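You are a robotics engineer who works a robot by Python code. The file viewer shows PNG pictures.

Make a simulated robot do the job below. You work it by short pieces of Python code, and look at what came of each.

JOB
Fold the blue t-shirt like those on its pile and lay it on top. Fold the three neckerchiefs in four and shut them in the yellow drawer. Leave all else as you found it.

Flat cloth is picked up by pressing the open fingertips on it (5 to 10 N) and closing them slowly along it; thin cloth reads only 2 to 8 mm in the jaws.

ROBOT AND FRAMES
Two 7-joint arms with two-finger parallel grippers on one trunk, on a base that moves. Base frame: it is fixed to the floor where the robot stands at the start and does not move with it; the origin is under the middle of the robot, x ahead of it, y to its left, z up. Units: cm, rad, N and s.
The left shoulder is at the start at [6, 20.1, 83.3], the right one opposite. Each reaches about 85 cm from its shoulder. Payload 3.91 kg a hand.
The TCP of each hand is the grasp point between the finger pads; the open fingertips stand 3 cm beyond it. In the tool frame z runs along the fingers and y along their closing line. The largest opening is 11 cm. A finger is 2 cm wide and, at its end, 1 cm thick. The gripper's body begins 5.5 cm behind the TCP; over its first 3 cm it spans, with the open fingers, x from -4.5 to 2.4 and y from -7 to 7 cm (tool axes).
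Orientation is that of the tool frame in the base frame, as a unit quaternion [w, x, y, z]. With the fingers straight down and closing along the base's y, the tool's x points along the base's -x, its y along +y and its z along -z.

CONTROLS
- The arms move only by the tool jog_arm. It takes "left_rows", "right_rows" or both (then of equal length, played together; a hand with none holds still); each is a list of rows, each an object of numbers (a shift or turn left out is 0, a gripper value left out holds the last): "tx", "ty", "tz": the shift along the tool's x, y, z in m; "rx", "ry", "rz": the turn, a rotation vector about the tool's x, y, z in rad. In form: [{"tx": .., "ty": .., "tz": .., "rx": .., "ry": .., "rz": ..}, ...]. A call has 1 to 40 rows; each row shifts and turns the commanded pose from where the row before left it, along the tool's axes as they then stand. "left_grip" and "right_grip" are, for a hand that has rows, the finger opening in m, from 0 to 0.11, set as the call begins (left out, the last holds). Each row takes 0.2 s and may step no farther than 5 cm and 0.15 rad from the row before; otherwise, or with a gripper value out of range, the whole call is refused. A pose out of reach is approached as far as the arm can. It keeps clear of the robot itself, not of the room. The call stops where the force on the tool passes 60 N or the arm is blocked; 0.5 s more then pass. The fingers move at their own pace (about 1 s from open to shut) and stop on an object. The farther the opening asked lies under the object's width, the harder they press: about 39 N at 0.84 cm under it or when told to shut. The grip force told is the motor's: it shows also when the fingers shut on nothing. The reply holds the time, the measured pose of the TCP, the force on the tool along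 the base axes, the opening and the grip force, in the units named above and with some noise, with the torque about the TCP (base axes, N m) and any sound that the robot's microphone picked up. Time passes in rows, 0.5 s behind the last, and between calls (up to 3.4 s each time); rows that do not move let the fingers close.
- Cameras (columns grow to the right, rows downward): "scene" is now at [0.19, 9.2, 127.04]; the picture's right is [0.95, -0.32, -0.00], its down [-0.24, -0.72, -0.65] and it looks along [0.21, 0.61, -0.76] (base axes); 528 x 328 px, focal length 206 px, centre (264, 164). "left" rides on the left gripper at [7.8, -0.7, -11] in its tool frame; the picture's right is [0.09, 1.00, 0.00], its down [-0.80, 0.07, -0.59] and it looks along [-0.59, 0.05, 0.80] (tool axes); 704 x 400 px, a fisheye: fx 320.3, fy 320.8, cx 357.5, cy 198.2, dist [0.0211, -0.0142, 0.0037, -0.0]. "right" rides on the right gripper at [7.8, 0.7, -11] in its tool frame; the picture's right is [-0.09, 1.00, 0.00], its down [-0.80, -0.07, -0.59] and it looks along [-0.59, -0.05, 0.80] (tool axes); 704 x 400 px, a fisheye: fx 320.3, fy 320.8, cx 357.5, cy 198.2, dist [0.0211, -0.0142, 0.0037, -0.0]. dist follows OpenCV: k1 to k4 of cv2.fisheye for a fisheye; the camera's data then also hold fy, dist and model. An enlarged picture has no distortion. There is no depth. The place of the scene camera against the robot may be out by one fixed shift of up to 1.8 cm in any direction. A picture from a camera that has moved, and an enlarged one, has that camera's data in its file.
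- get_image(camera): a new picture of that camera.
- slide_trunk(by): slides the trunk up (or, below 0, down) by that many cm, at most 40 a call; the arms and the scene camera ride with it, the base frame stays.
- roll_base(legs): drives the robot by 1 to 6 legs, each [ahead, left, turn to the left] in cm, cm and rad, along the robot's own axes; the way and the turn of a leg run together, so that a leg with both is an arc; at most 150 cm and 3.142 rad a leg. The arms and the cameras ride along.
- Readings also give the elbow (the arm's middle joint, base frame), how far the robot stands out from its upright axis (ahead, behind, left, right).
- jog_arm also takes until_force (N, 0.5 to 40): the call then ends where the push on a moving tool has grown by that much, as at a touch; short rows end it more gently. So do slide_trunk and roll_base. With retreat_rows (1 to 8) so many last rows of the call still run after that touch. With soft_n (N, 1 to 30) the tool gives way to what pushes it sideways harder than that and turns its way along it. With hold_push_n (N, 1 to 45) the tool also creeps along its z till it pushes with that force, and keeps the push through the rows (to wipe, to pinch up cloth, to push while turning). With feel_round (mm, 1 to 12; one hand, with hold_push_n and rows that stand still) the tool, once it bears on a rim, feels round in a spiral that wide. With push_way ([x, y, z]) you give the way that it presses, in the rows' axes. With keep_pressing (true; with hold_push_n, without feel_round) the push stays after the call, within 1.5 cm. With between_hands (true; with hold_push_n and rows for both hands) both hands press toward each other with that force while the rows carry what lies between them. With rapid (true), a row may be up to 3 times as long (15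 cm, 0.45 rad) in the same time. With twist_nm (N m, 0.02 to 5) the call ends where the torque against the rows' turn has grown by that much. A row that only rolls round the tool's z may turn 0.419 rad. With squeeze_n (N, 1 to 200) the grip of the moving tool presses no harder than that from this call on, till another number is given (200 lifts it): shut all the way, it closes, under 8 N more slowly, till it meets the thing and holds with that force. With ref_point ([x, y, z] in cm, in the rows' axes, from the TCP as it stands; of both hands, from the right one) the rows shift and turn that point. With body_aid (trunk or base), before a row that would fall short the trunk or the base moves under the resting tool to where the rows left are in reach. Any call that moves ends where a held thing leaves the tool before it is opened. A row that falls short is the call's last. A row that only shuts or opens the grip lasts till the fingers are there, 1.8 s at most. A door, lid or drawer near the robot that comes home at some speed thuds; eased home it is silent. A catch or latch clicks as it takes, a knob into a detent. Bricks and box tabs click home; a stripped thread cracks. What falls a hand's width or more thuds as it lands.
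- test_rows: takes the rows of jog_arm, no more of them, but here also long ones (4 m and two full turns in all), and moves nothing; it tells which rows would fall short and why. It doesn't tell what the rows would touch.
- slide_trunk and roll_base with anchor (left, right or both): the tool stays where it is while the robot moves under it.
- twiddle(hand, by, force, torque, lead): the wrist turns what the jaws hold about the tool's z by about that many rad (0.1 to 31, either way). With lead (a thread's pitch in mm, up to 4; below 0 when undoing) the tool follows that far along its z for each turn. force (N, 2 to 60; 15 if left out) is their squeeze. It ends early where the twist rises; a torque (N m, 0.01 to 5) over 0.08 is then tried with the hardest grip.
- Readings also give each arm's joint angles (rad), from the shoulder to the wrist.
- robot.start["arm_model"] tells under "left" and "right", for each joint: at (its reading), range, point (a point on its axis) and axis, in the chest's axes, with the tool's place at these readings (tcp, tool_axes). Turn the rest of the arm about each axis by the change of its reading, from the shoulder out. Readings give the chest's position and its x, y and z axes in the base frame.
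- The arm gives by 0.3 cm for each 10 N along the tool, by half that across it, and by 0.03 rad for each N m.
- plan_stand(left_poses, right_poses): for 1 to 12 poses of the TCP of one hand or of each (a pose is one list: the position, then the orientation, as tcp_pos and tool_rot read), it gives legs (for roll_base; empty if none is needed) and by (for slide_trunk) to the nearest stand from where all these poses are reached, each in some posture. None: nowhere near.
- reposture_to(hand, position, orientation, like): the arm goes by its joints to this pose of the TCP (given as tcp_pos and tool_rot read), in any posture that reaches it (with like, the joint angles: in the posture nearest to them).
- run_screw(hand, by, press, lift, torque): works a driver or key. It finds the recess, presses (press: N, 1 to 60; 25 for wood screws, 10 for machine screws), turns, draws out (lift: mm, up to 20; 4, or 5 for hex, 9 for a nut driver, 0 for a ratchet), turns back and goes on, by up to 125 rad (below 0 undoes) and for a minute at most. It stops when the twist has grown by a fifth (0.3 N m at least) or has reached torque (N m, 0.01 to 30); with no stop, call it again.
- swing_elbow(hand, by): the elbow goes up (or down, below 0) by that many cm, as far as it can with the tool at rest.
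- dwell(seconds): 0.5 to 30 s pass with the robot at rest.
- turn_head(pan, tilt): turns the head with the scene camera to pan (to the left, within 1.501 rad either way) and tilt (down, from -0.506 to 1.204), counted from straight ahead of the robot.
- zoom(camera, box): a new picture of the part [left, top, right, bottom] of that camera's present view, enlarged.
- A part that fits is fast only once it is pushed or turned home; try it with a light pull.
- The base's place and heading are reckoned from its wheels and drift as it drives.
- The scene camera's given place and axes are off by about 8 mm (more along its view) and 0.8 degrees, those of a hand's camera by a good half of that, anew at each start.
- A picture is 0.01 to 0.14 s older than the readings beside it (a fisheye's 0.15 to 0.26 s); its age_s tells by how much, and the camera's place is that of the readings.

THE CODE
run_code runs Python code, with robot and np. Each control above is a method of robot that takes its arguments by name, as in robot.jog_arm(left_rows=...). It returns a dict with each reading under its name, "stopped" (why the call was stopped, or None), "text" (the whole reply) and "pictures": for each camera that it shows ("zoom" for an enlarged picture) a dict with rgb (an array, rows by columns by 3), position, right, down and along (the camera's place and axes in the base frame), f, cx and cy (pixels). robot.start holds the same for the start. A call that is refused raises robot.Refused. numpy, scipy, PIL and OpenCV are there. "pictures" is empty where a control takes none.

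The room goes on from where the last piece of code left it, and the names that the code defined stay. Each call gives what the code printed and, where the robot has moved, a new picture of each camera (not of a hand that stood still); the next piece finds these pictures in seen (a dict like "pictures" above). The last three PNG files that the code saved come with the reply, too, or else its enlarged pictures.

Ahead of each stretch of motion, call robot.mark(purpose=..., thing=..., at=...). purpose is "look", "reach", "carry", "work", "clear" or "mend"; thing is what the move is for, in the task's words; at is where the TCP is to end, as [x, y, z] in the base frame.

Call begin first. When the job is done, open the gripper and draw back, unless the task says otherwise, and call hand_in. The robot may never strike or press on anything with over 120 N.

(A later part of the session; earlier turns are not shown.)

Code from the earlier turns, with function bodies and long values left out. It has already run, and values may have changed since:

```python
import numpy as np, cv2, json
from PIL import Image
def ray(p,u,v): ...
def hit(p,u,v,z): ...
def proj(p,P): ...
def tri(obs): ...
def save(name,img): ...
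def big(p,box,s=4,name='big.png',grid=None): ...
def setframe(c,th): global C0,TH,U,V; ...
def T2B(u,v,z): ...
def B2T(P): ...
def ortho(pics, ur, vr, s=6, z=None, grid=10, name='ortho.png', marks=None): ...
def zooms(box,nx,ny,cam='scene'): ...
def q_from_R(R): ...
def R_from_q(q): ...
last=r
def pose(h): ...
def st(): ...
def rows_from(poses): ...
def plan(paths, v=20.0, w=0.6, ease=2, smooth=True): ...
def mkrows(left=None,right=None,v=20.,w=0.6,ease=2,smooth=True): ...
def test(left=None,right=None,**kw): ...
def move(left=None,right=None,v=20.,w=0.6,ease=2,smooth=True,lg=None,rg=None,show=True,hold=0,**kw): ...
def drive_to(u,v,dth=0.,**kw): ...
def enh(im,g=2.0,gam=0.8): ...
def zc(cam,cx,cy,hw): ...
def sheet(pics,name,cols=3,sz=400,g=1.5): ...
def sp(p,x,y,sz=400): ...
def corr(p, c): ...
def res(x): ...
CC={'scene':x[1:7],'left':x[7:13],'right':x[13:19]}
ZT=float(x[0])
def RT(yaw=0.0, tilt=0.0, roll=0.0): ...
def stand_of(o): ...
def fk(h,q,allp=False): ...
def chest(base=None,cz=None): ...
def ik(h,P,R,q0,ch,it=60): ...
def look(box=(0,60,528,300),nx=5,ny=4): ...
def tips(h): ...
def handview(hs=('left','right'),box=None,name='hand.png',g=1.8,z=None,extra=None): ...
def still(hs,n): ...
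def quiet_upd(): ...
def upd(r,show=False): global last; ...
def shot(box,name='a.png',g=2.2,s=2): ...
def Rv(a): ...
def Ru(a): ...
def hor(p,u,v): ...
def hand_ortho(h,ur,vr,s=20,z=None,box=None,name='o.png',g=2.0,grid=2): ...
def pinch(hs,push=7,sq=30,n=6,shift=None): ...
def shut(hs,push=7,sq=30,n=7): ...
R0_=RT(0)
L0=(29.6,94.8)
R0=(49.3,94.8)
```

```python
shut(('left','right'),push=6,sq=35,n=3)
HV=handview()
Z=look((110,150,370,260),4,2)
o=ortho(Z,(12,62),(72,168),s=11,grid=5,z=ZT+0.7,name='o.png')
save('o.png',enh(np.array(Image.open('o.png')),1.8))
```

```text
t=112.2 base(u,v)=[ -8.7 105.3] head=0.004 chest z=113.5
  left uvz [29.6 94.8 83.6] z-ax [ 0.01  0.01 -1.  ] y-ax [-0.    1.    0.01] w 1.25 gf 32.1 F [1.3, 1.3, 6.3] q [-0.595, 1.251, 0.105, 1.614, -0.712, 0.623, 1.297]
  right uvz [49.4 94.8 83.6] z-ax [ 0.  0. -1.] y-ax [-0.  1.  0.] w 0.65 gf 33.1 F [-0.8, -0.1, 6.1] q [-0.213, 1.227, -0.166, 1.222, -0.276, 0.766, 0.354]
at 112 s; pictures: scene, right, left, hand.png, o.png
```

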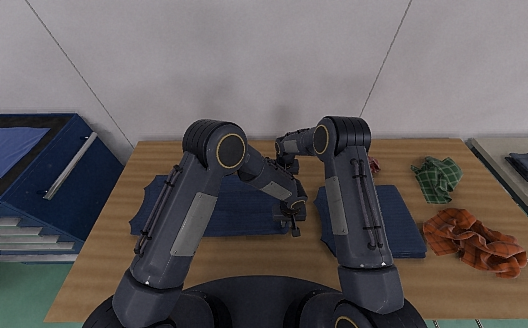

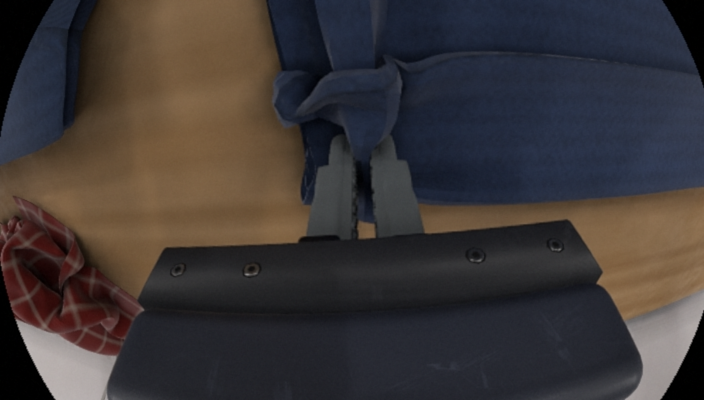

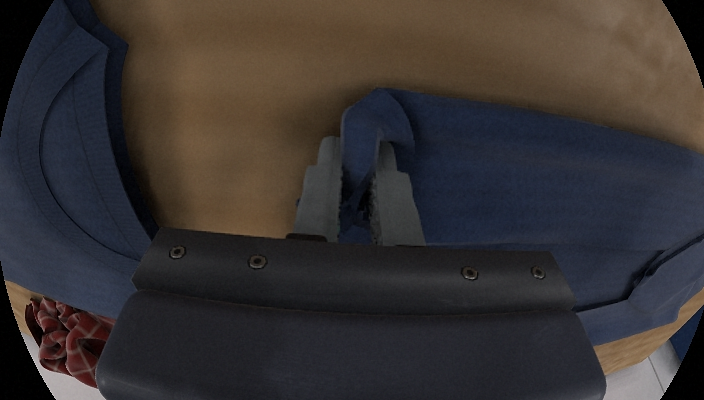

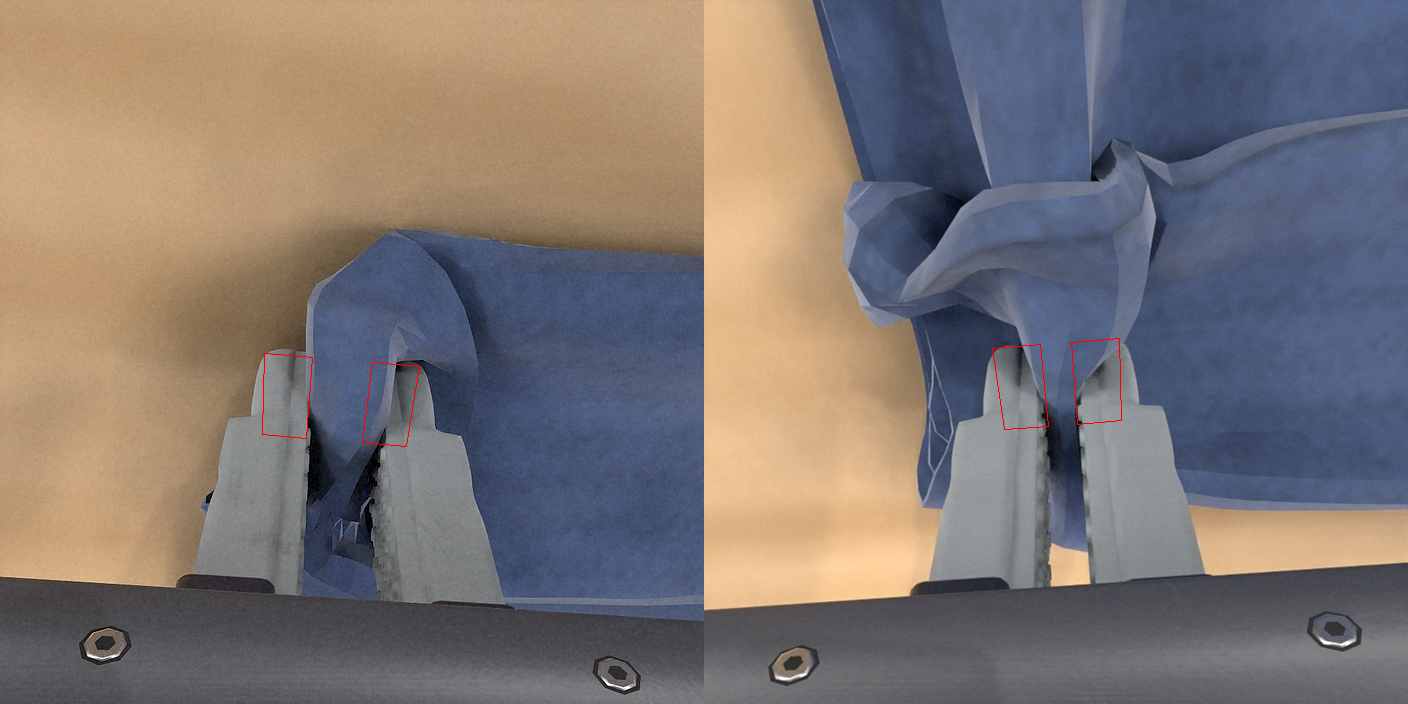

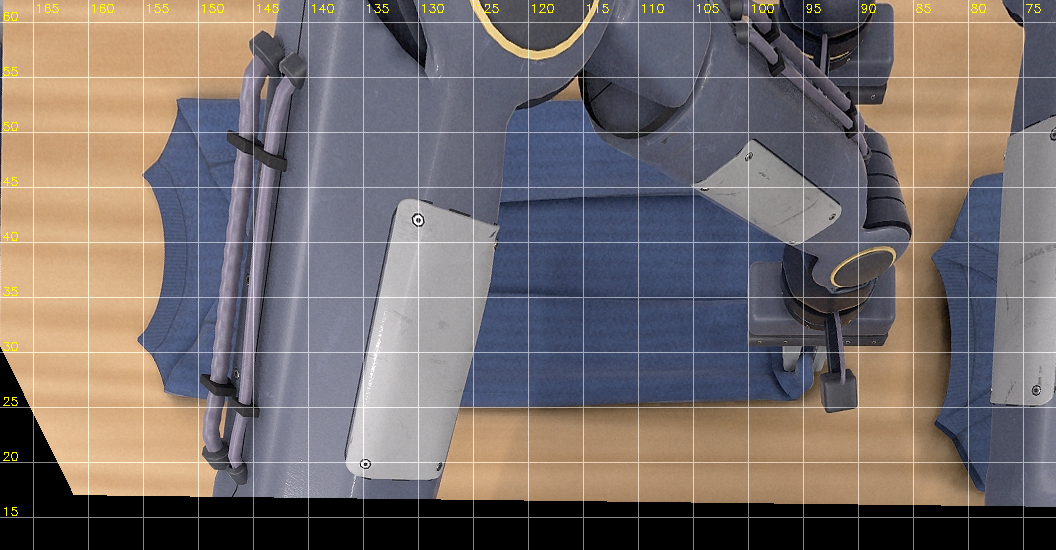

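```python
def cpose(h):
    p,R=pose(h); F=np.array(last[h+'_wrist_force'])
    if F[2]>2.5: p=p-np.array([0,0,0.05*F[2]])
    return p,R
def mkrows(left=None,right=None,v=20.,w=0.6,ease=2,smooth=True):
    paths={}
    for h,wp in(('left',left),('right',right)):
        if wp is not None: paths[h]=[cpose(h)]+[(np.array(p,float),R) for p,R in wp]
    d=plan(paths,v,w,ease,smooth)
    return {h+'_rows':rows_from(d[h]) for h in d}
def tp(h): return B2T(pose(h)[0])
robot.mark(purpose='work',thing='blue t-shirt',at=list(T2B(29.6,141,86)))
A=[(2.5,4.5),(7,10.5),(12,15.5)]
move(left=[(T2B(29.5,94.8+s,83.6+h),R0_) for s,h in A],right=[(T2B(49.5,94.8+s,83.6+h),R0_) for s,h in A],v=14)
z=shot([110,130,370,260])
```

```text
t=115.3 base(u,v)=[ -8.7 105.3] head=0.004 chest z=113.5
  left uvz [ 29.5 106.9  99.2] z-ax [-0. -0. -1.] y-ax [ 0.  1. -0.] w 1.25 gf 31.4 F [1.4, 0.4, -0.2] q [-0.363, 0.682, 0.23, 1.932, -0.609, 0.834, 1.035]
  right uvz [ 49.6 106.8  99.1] z-ax [-0.01  0.   -1.  ] y-ax [-0.  1.  0.] w 0.62 gf 32.9 F [-1.5, -0.5, 0.0] q [-0.475, 1.112, -0.129, 1.026, -0.218, 1.162, 0.51]
at 115 s; pictures: scene, right, left, a.png
```

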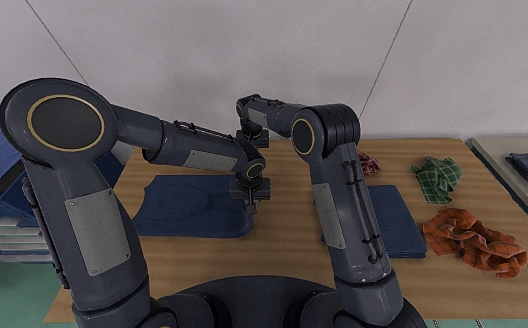

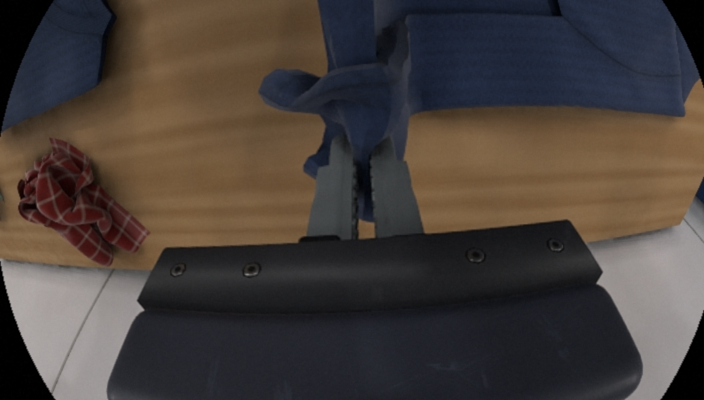

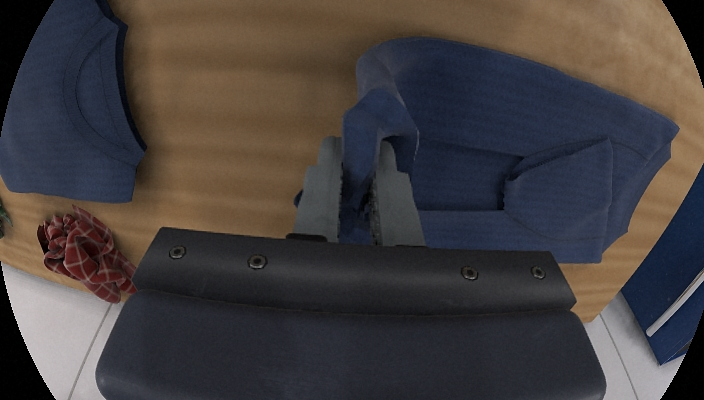

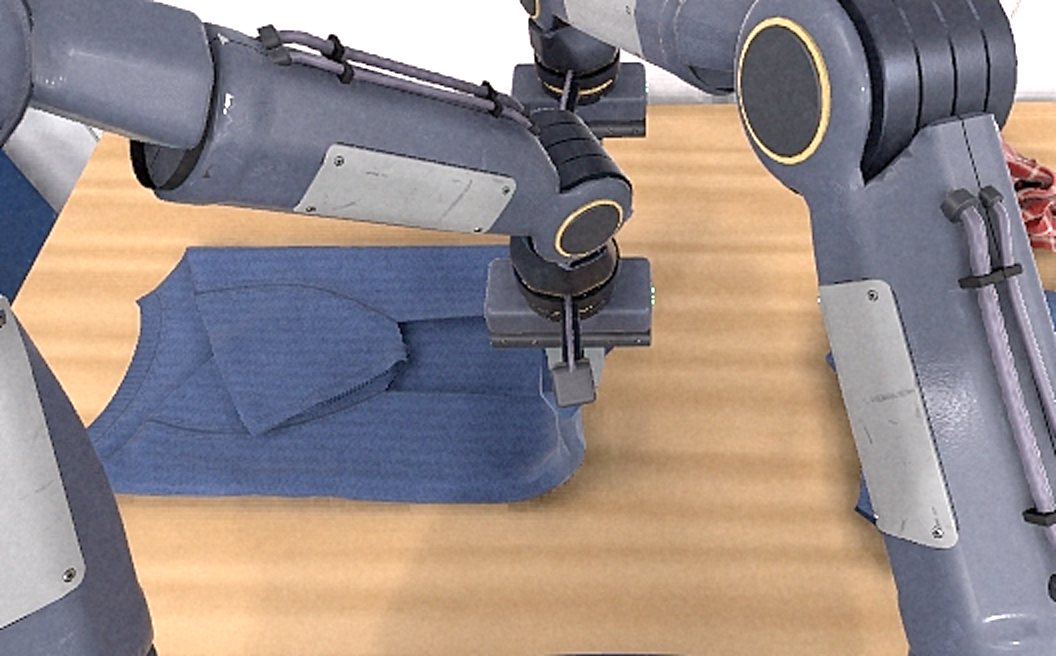

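```python
upd(robot.roll_base(legs=[[0,25,0]]),show=True)
Z=look((170,150,400,260),4,2)
o=ortho(Z,(12,62),(90,168),s=12,grid=5,z=ZT+0.7,name='o.png')
save('o.png',enh(np.array(Image.open('o.png')),1.8))
```

```text
t=117.4 base(u,v)=[ -8.2 130. ] head=-0.006 chest z=113.5
  left uvz [ 29.7 131.9  99.1] z-ax [-0. -0. -1.] y-ax [ 0.  1. -0.] w 1.25 gf 31.7 F [1.1, 0.5, 0.1] q [-0.365, 0.686, 0.23, 1.93, -0.609, 0.833, 1.037]
  right uvz [ 49.7 131.8  99.1] z-ax [-0.01  0.   -1.  ] y-ax [0. 1. 0.] w 0.62 gf 32.3 F [-1.2, -0.3, 0.0] q [-0.475, 1.112, -0.129, 1.028, -0.218, 1.161, 0.51]
at 117 s; pictures: scene, right, left, o.png
```

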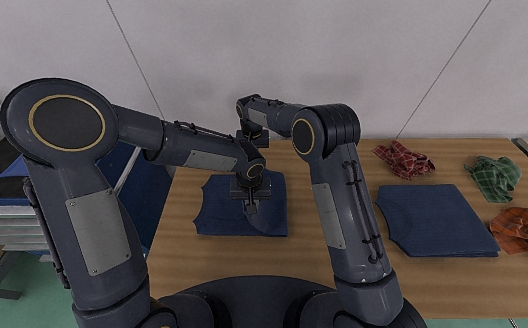

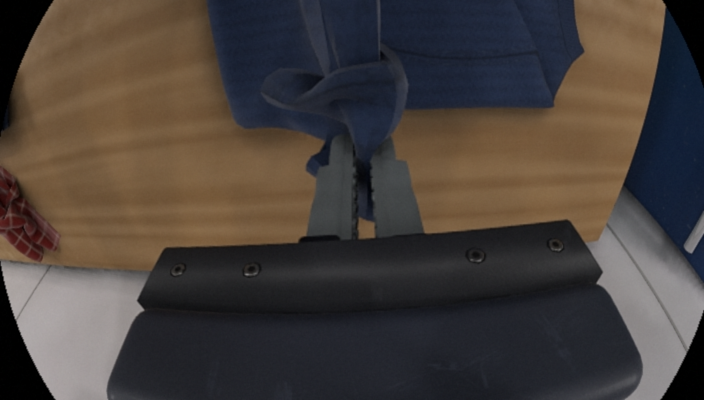

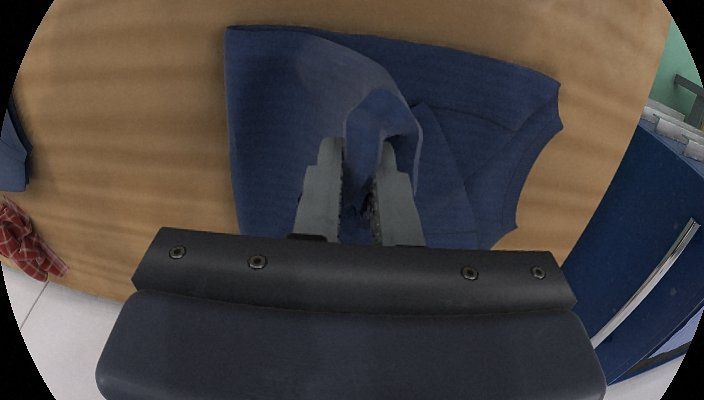

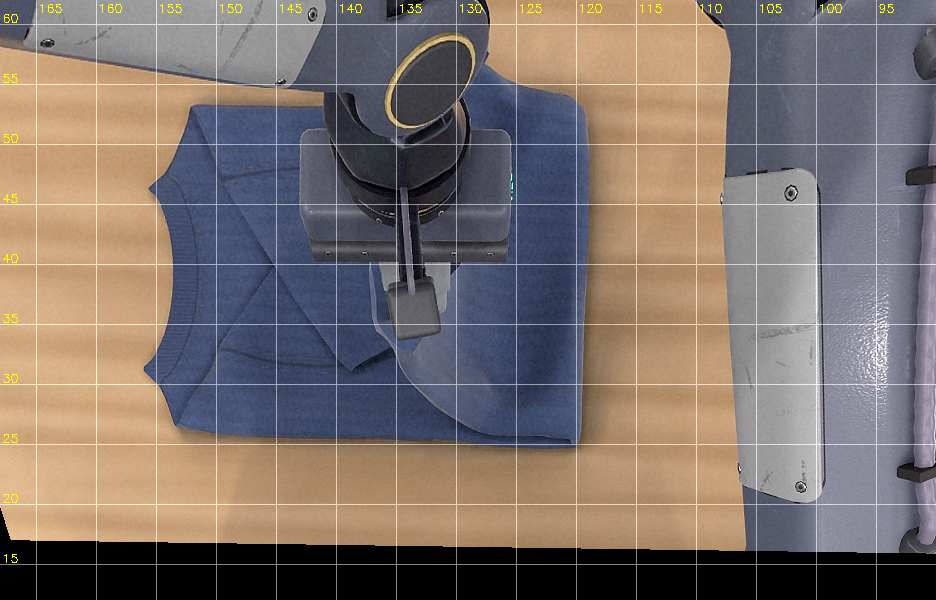

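```python
A=[(136.5,94.3),(140.5,89.3),(143,85.8)]
move(left=[(T2B(29.7,v,z),R0_) for v,z in A],right=[(T2B(49.7,v,z),R0_) for v,z in A],v=12)
Z=look((170,150,400,260),4,2)
o=ortho(Z,(12,62),(90,168),s=12,grid=5,z=ZT+1.0,name='o.png')
save('o.png',enh(np.array(Image.open('o.png')),1.8))
HV=handview(box=[160,0,560,300])
```

```text
t=120.0 base(u,v)=[ -8.2 130. ] head=-0.006 chest z=113.5
  left uvz [ 29.7 143.   85.8] z-ax [-0.   -0.01 -1.  ] y-ax [ 0.01  1.   -0.01] w 1.25 gf 31.8 F [1.2, 0.3, 0.2] q [-0.187, 0.88, -0.065, 2.068, -0.892, 0.38, 1.005]
  right uvz [ 49.7 143.   85.8] z-ax [-0.  0. -1.] y-ax [0. 1. 0.] w 0.62 gf 32.5 F [-0.8, -1.0, 1.1] q [-0.545, 1.566, -0.119, 0.628, -0.201, 1.134, 0.632]
at 120 s; pictures: scene, right, left, o.png, hand.png
```

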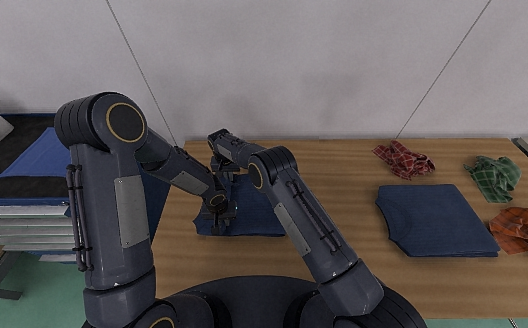

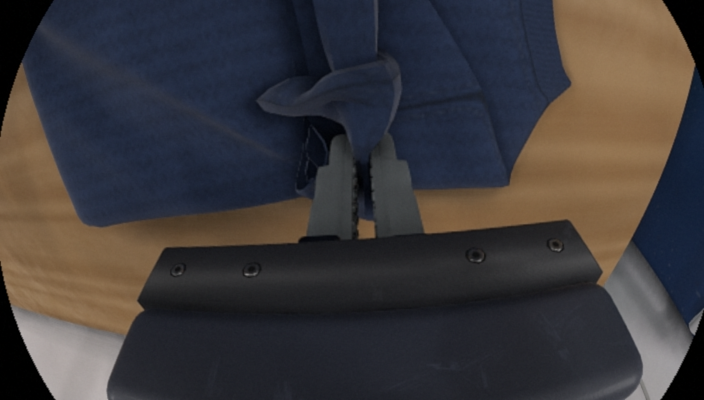

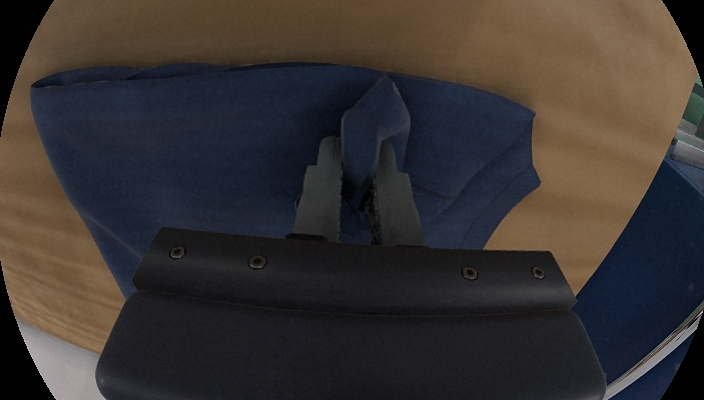

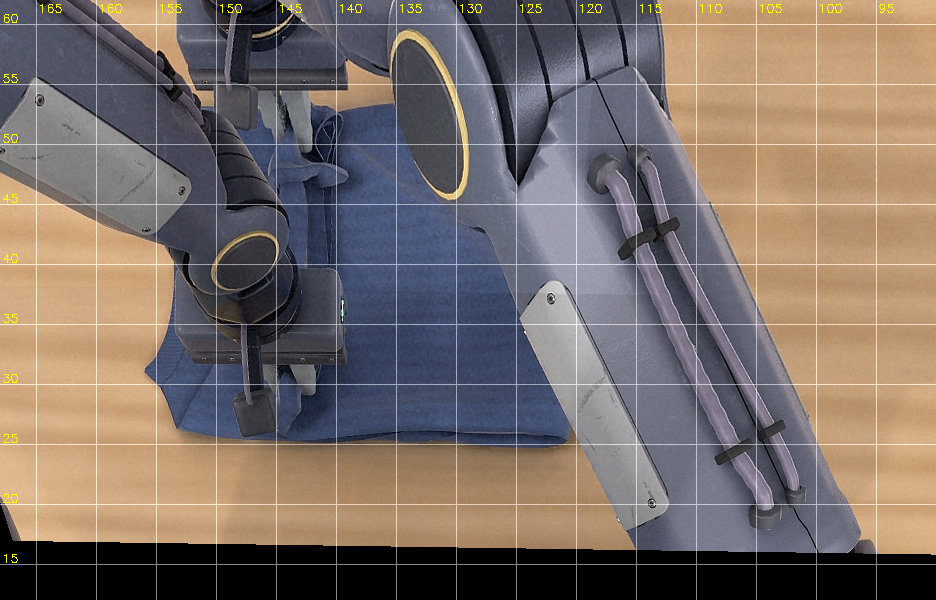

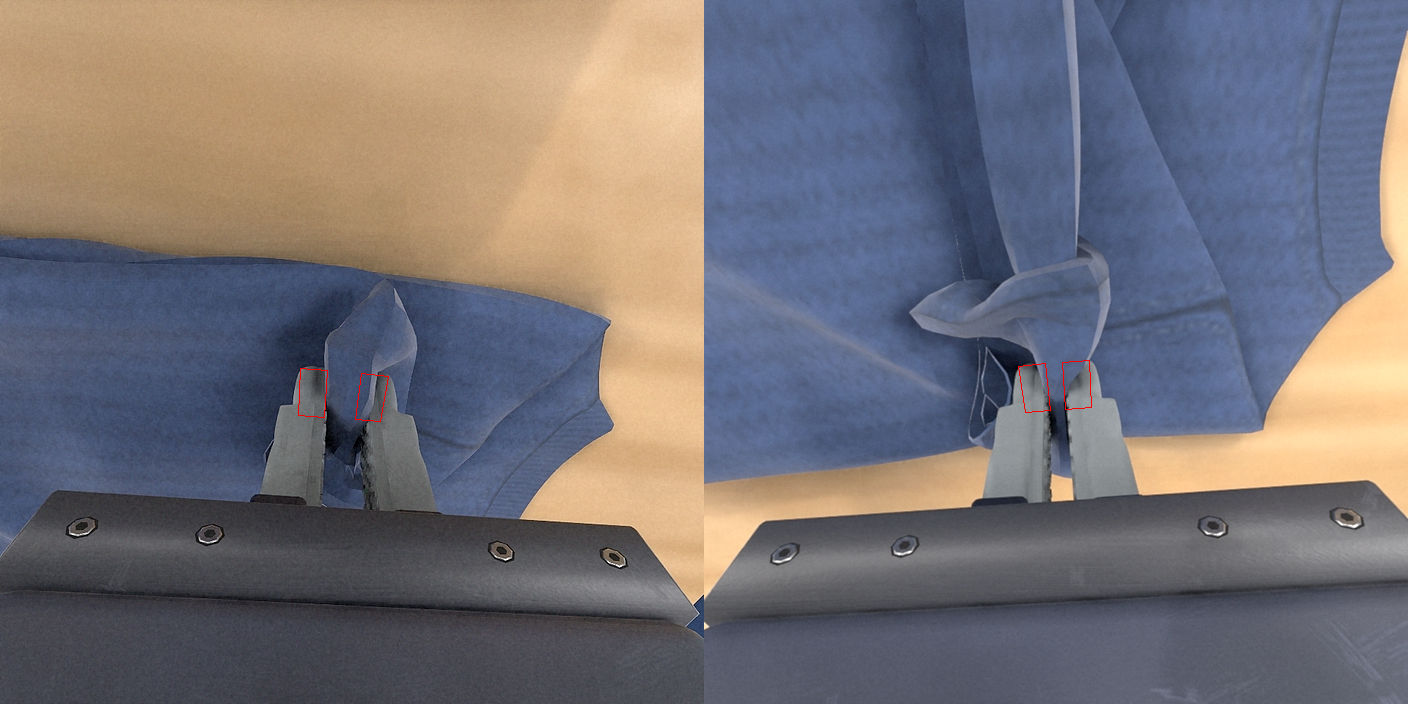

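```python
robot.mark(purpose='work',thing='blue t-shirt',at=list(T2B(29.7,155,84.5)))
A=[(143,86.3),(143,86.0),(143,84.6)]
move(left=[(T2B(29.9,v,z),R0_) for v,z in A],right=[(T2B(49.5,v,z),R0_) for v,z in A],v=1.6,lg=9,rg=9)
HV=handview(box=[160,0,560,300])
```

```text
t=122.3 base(u,v)=[ -8.2 130. ] head=-0.006 chest z=113.5
  left uvz [ 29.9 143.   84.5] z-ax [ 0.  0. -1.] y-ax [-0.  1.  0.] w 8.97 gf 0.1 F [-0.1, 0.4, 0.2] q [-0.199, 0.923, -0.089, 2.056, -0.939, 0.347, 1.065]
  right uvz [ 49.5 143.   84.5] z-ax [ 0. -0. -1.] y-ax [ 0.  1. -0.] w 8.97 gf 0.0 F [0.0, 0.0, 0.8] q [-0.543, 1.59, -0.124, 0.627, -0.202, 1.112, 0.637]
at 122 s; pictures: scene, right, left, hand.png
```

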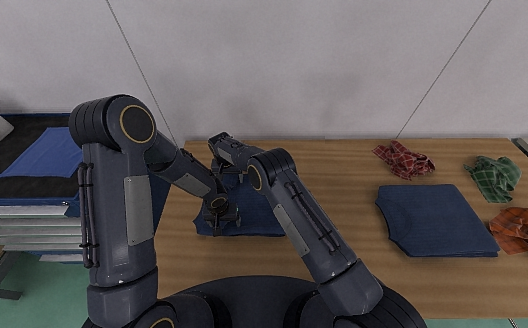

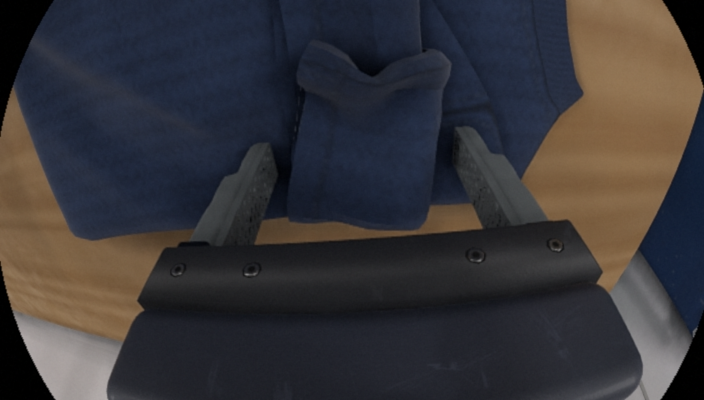

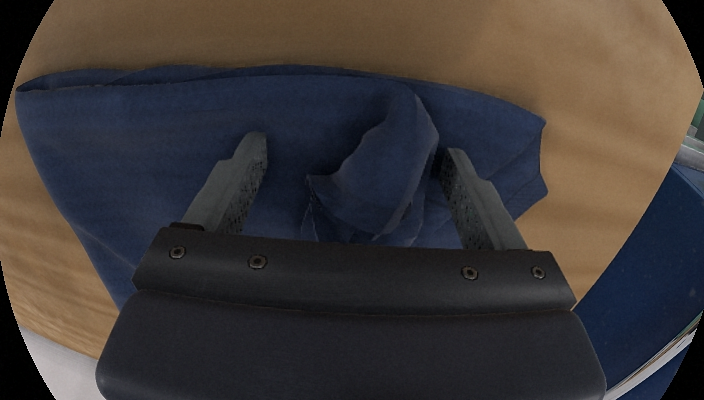

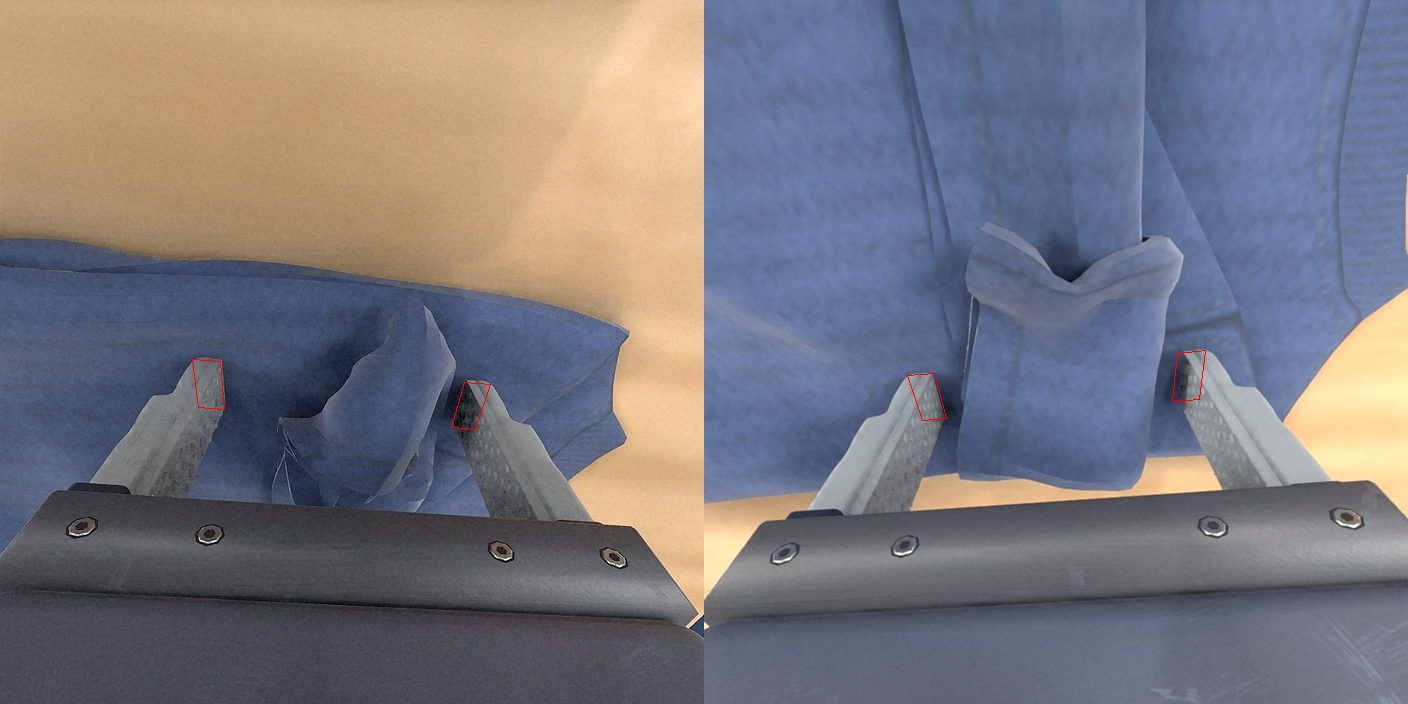

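```python
upd(robot.roll_base(legs=[[0,14,0]],until_force=6),show=True)
HV=handview(box=[40,0,440,300])
```

```text
STOPPED: stopped in leg 1: the robot was blocked (the scanner: something stands in the base's way); the commanded pose is now the measured one
  > stops so far: 1
  > stopped in leg 1: the robot was blocked (the scanner: something stands in the base's way); the commanded pose is now the measured one
t=126.3 base(u,v)=[ -8.6 136.9] head=0.002 chest z=113.5
  left uvz [ 29.8 149.8  84.5] z-ax [ 0.  0. -1.] y-ax [-0.  1.  0.] w 8.97 gf 0.3 F [0.0, 0.1, 0.3] q [-0.199, 0.923, -0.089, 2.056, -0.939, 0.347, 1.065]
  right uvz [ 49.5 149.9  84.5] z-ax [ 0. -0. -1.] y-ax [ 0.  1. -0.] w 8.97 gf 0.0 F [0.1, -0.1, 0.4] q [-0.543, 1.588, -0.122, 0.628, -0.202, 1.112, 0.637]
at 126 s; pictures: scene, right, left, hand.png
```

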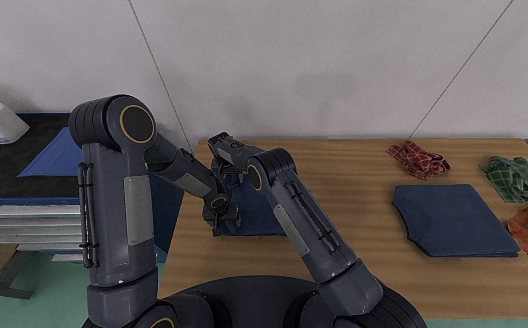

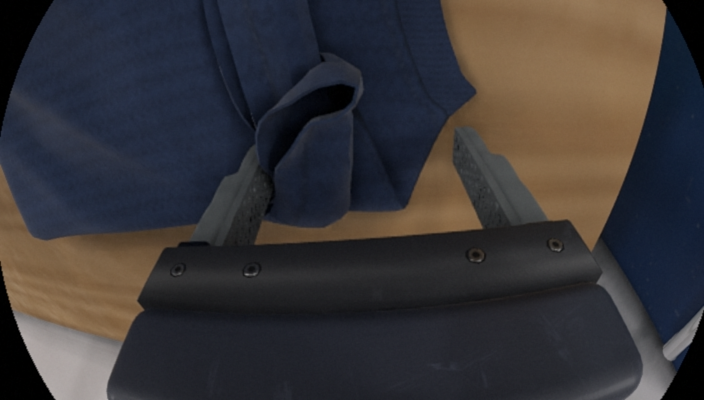

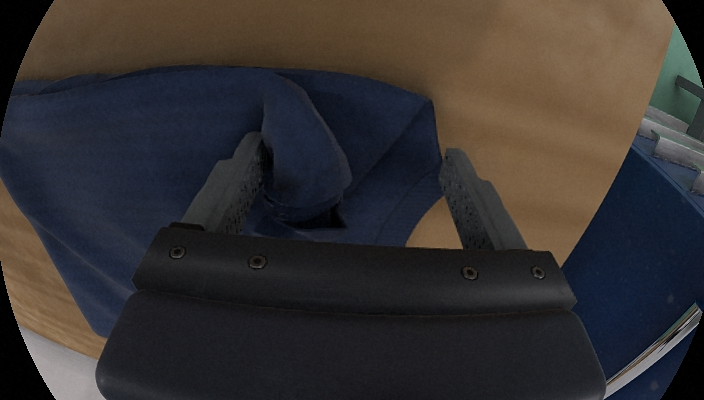

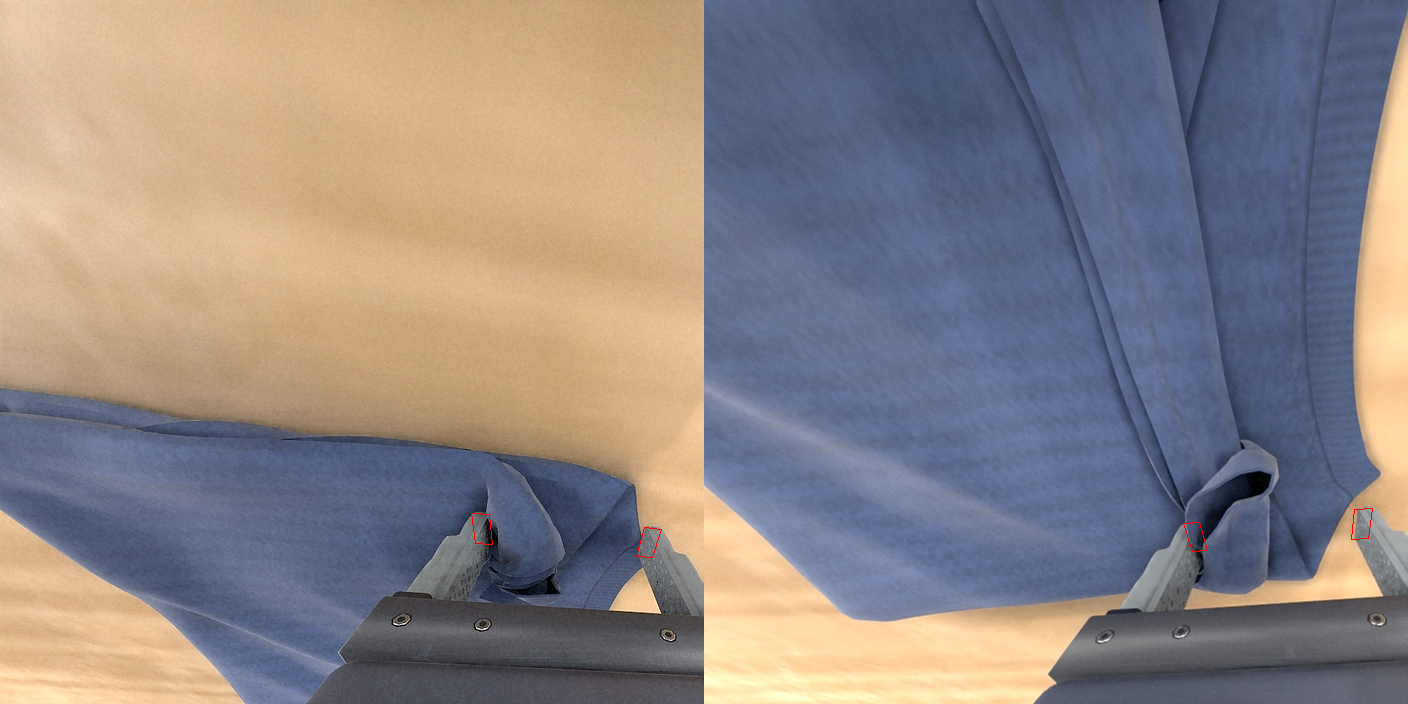

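```python
Rt=RT(0,0.27)
move(left=[(T2B(29.8,153,84.4),R0_),(T2B(29.8,157,84.5),R0_),(T2B(27,155,94),R0_)],
     right=[(T2B(49.1,153,84.5),RT(0,0.15)),(T2B(48.7,157,84.65),Rt),(T2B(48,155,94),Rt)],v=7,w=0.35)
HV=handview(box=[100,0,500,300])
```

```text
> stops so far: 1
t=130.3 base(u,v)=[ -8.6 136.9] head=0.002 chest z=113.5
  left uvz [ 27. 155.  94.] z-ax [ 0.  0. -1.] y-ax [-0.  1.  0.] w 8.97 gf 0.1 F [0.1, 0.2, -0.1] q [-0.038, 0.532, 0.051, 2.218, -0.777, 0.555, 0.787]
  right uvz [ 48.  154.9  94.1] z-ax [ 0.26 -0.   -0.96] y-ax [ 0.  1. -0.] w 8.97 gf 0.0 F [-0.1, 0.0, 0.3] q [-0.775, 1.379, -0.229, 0.88, -0.271, 0.934, 0.845]
at 130 s; pictures: scene, right, left, hand.png
```

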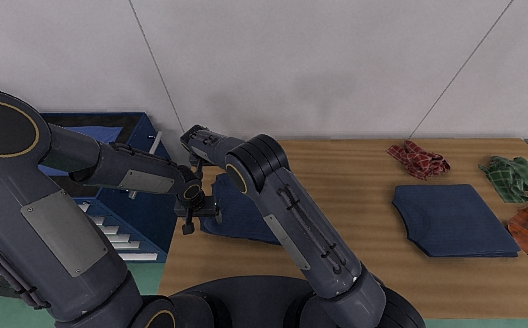

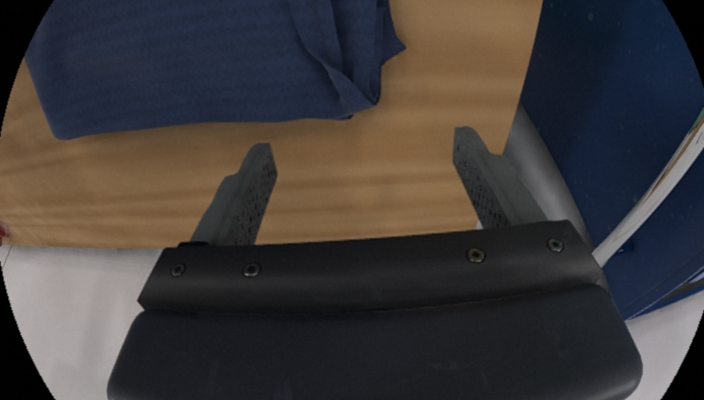

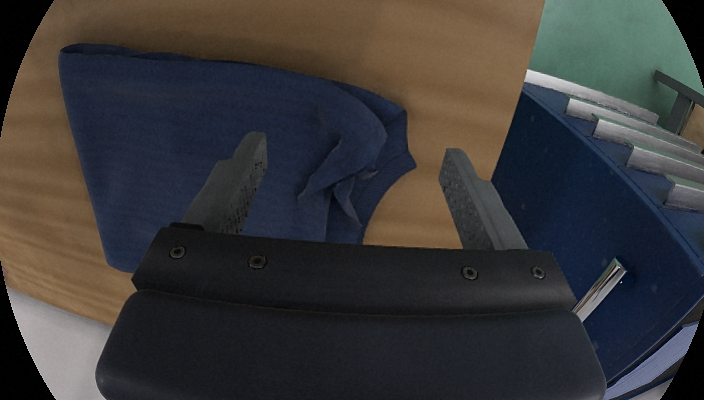

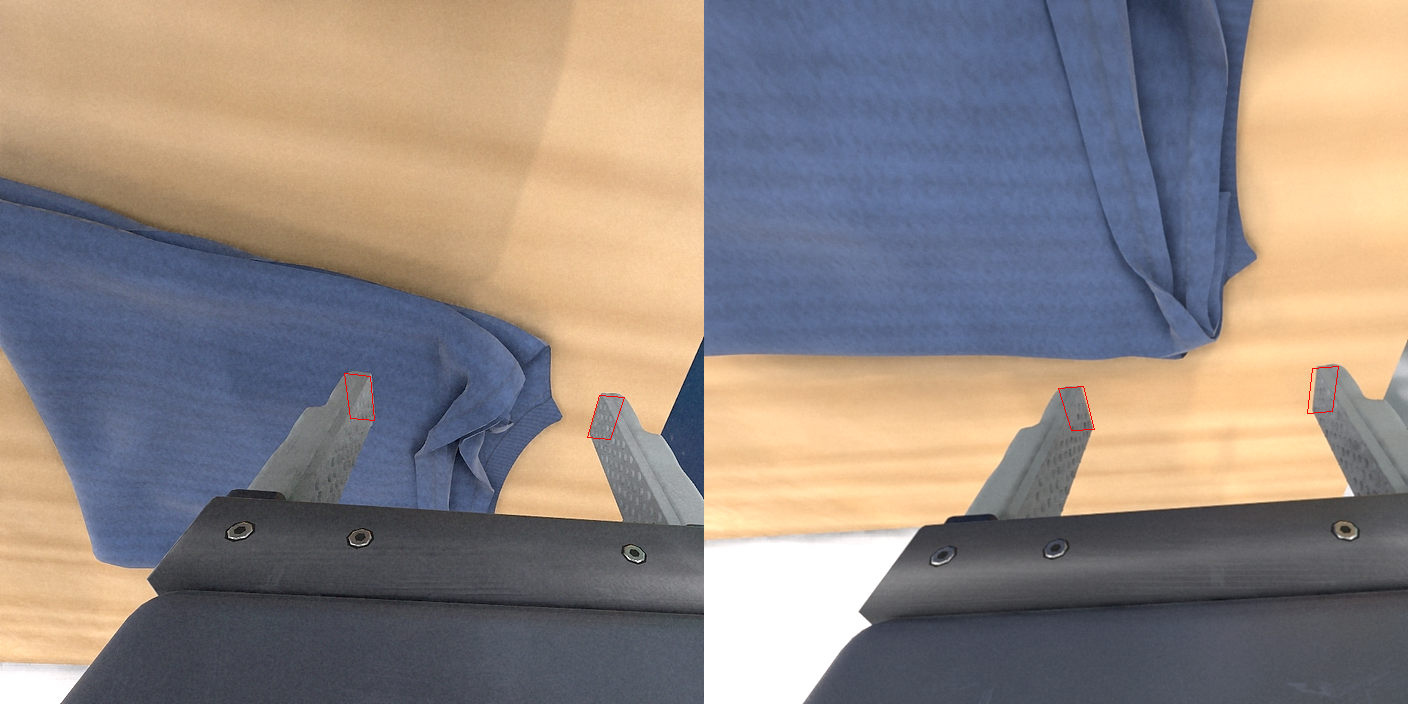

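```python
a=robot.zoom(camera='left',box=[270,70,440,245])['pictures']['zoom']
b=robot.zoom(camera='right',box=[270,0,420,140])['pictures']['zoom']
save('a.png',enh(np.hstack([a['rgb'],b['rgb']]),2.2))
z=shot([180,165,300,250],name='b.png')
a=hand_ortho('left',(18,48),(115,165),s=14,z=ZT+1.3,grid=5); b=hand_ortho('right',(30,60),(115,165),s=14,z=ZT+1.3,grid=5)
save('c.png',np.hstack([a,b]))
```

```text
at 130 s; pictures: a.png, b.png, c.png
```

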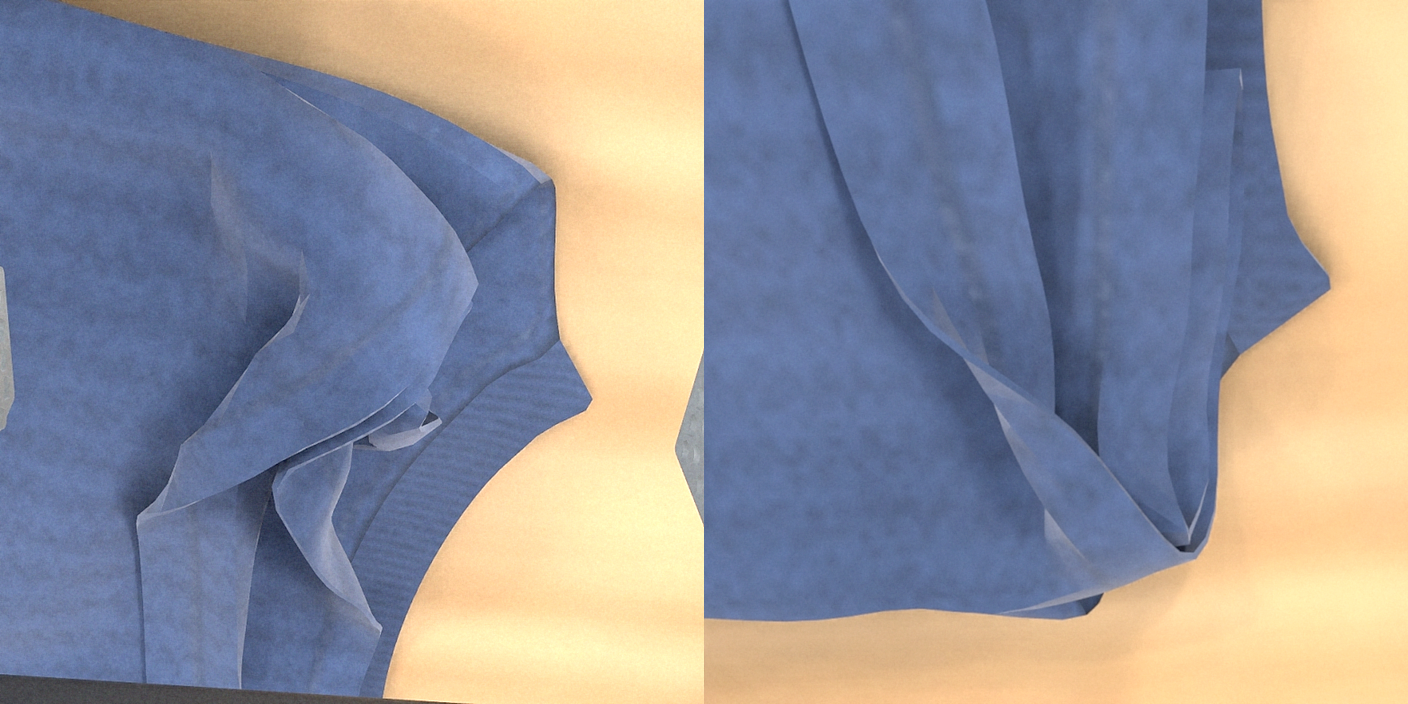

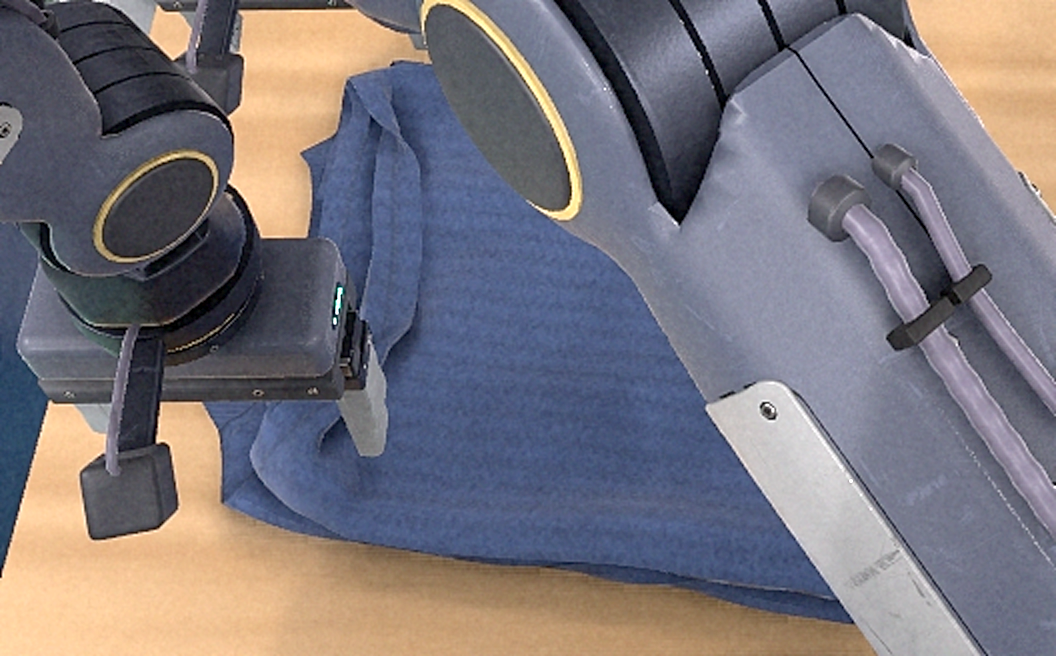

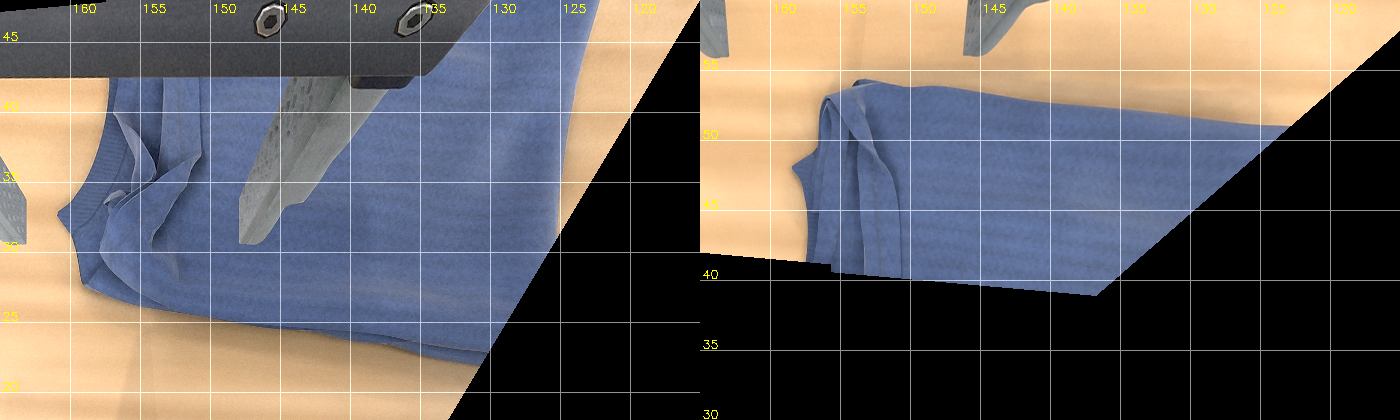

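```python
robot.mark(purpose='reach',thing='blue t-shirt',at=list(T2B(26,126,84.2)))
drive_to(-12,117)
a=hand_ortho('left',(14,44),(115,165),s=14,z=ZT+1.3,grid=5); b=hand_ortho('right',(30,60),(115,165),s=14,z=ZT+1.3,grid=5)
save('c.png',np.hstack([a,b]))
Z=look((130,150,330,260),3,2)
o=ortho(Z,(12,62),(100,168),s=12,grid=5,z=ZT+1.3,name='o.png')
save('o.png',enh(np.array(Image.open('o.png')),1.8))
```

```text
leg [-3.4080e+00 -1.9883e+01 -2.0000e-03]
  > stops so far: 1
t=132.3 base(u,v)=[-11.9 117.3] head=-0.005 chest z=113.5
  left uvz [ 23.4 135.1  94. ] z-ax [ 0.  0. -1.] y-ax [-0.  1.  0.] w 8.97 gf 0.1 F [0.0, 0.2, 0.0] q [-0.038, 0.532, 0.051, 2.218, -0.777, 0.555, 0.787]
  right uvz [ 44.5 135.   94. ] z-ax [ 0.26 -0.   -0.96] y-ax [ 0.  1. -0.] w 8.97 gf 0.1 F [-0.5, 0.0, 0.4] q [-0.775, 1.381, -0.229, 0.876, -0.271, 0.934, 0.845]
at 132 s; pictures: scene, right, left, c.png, o.png
```

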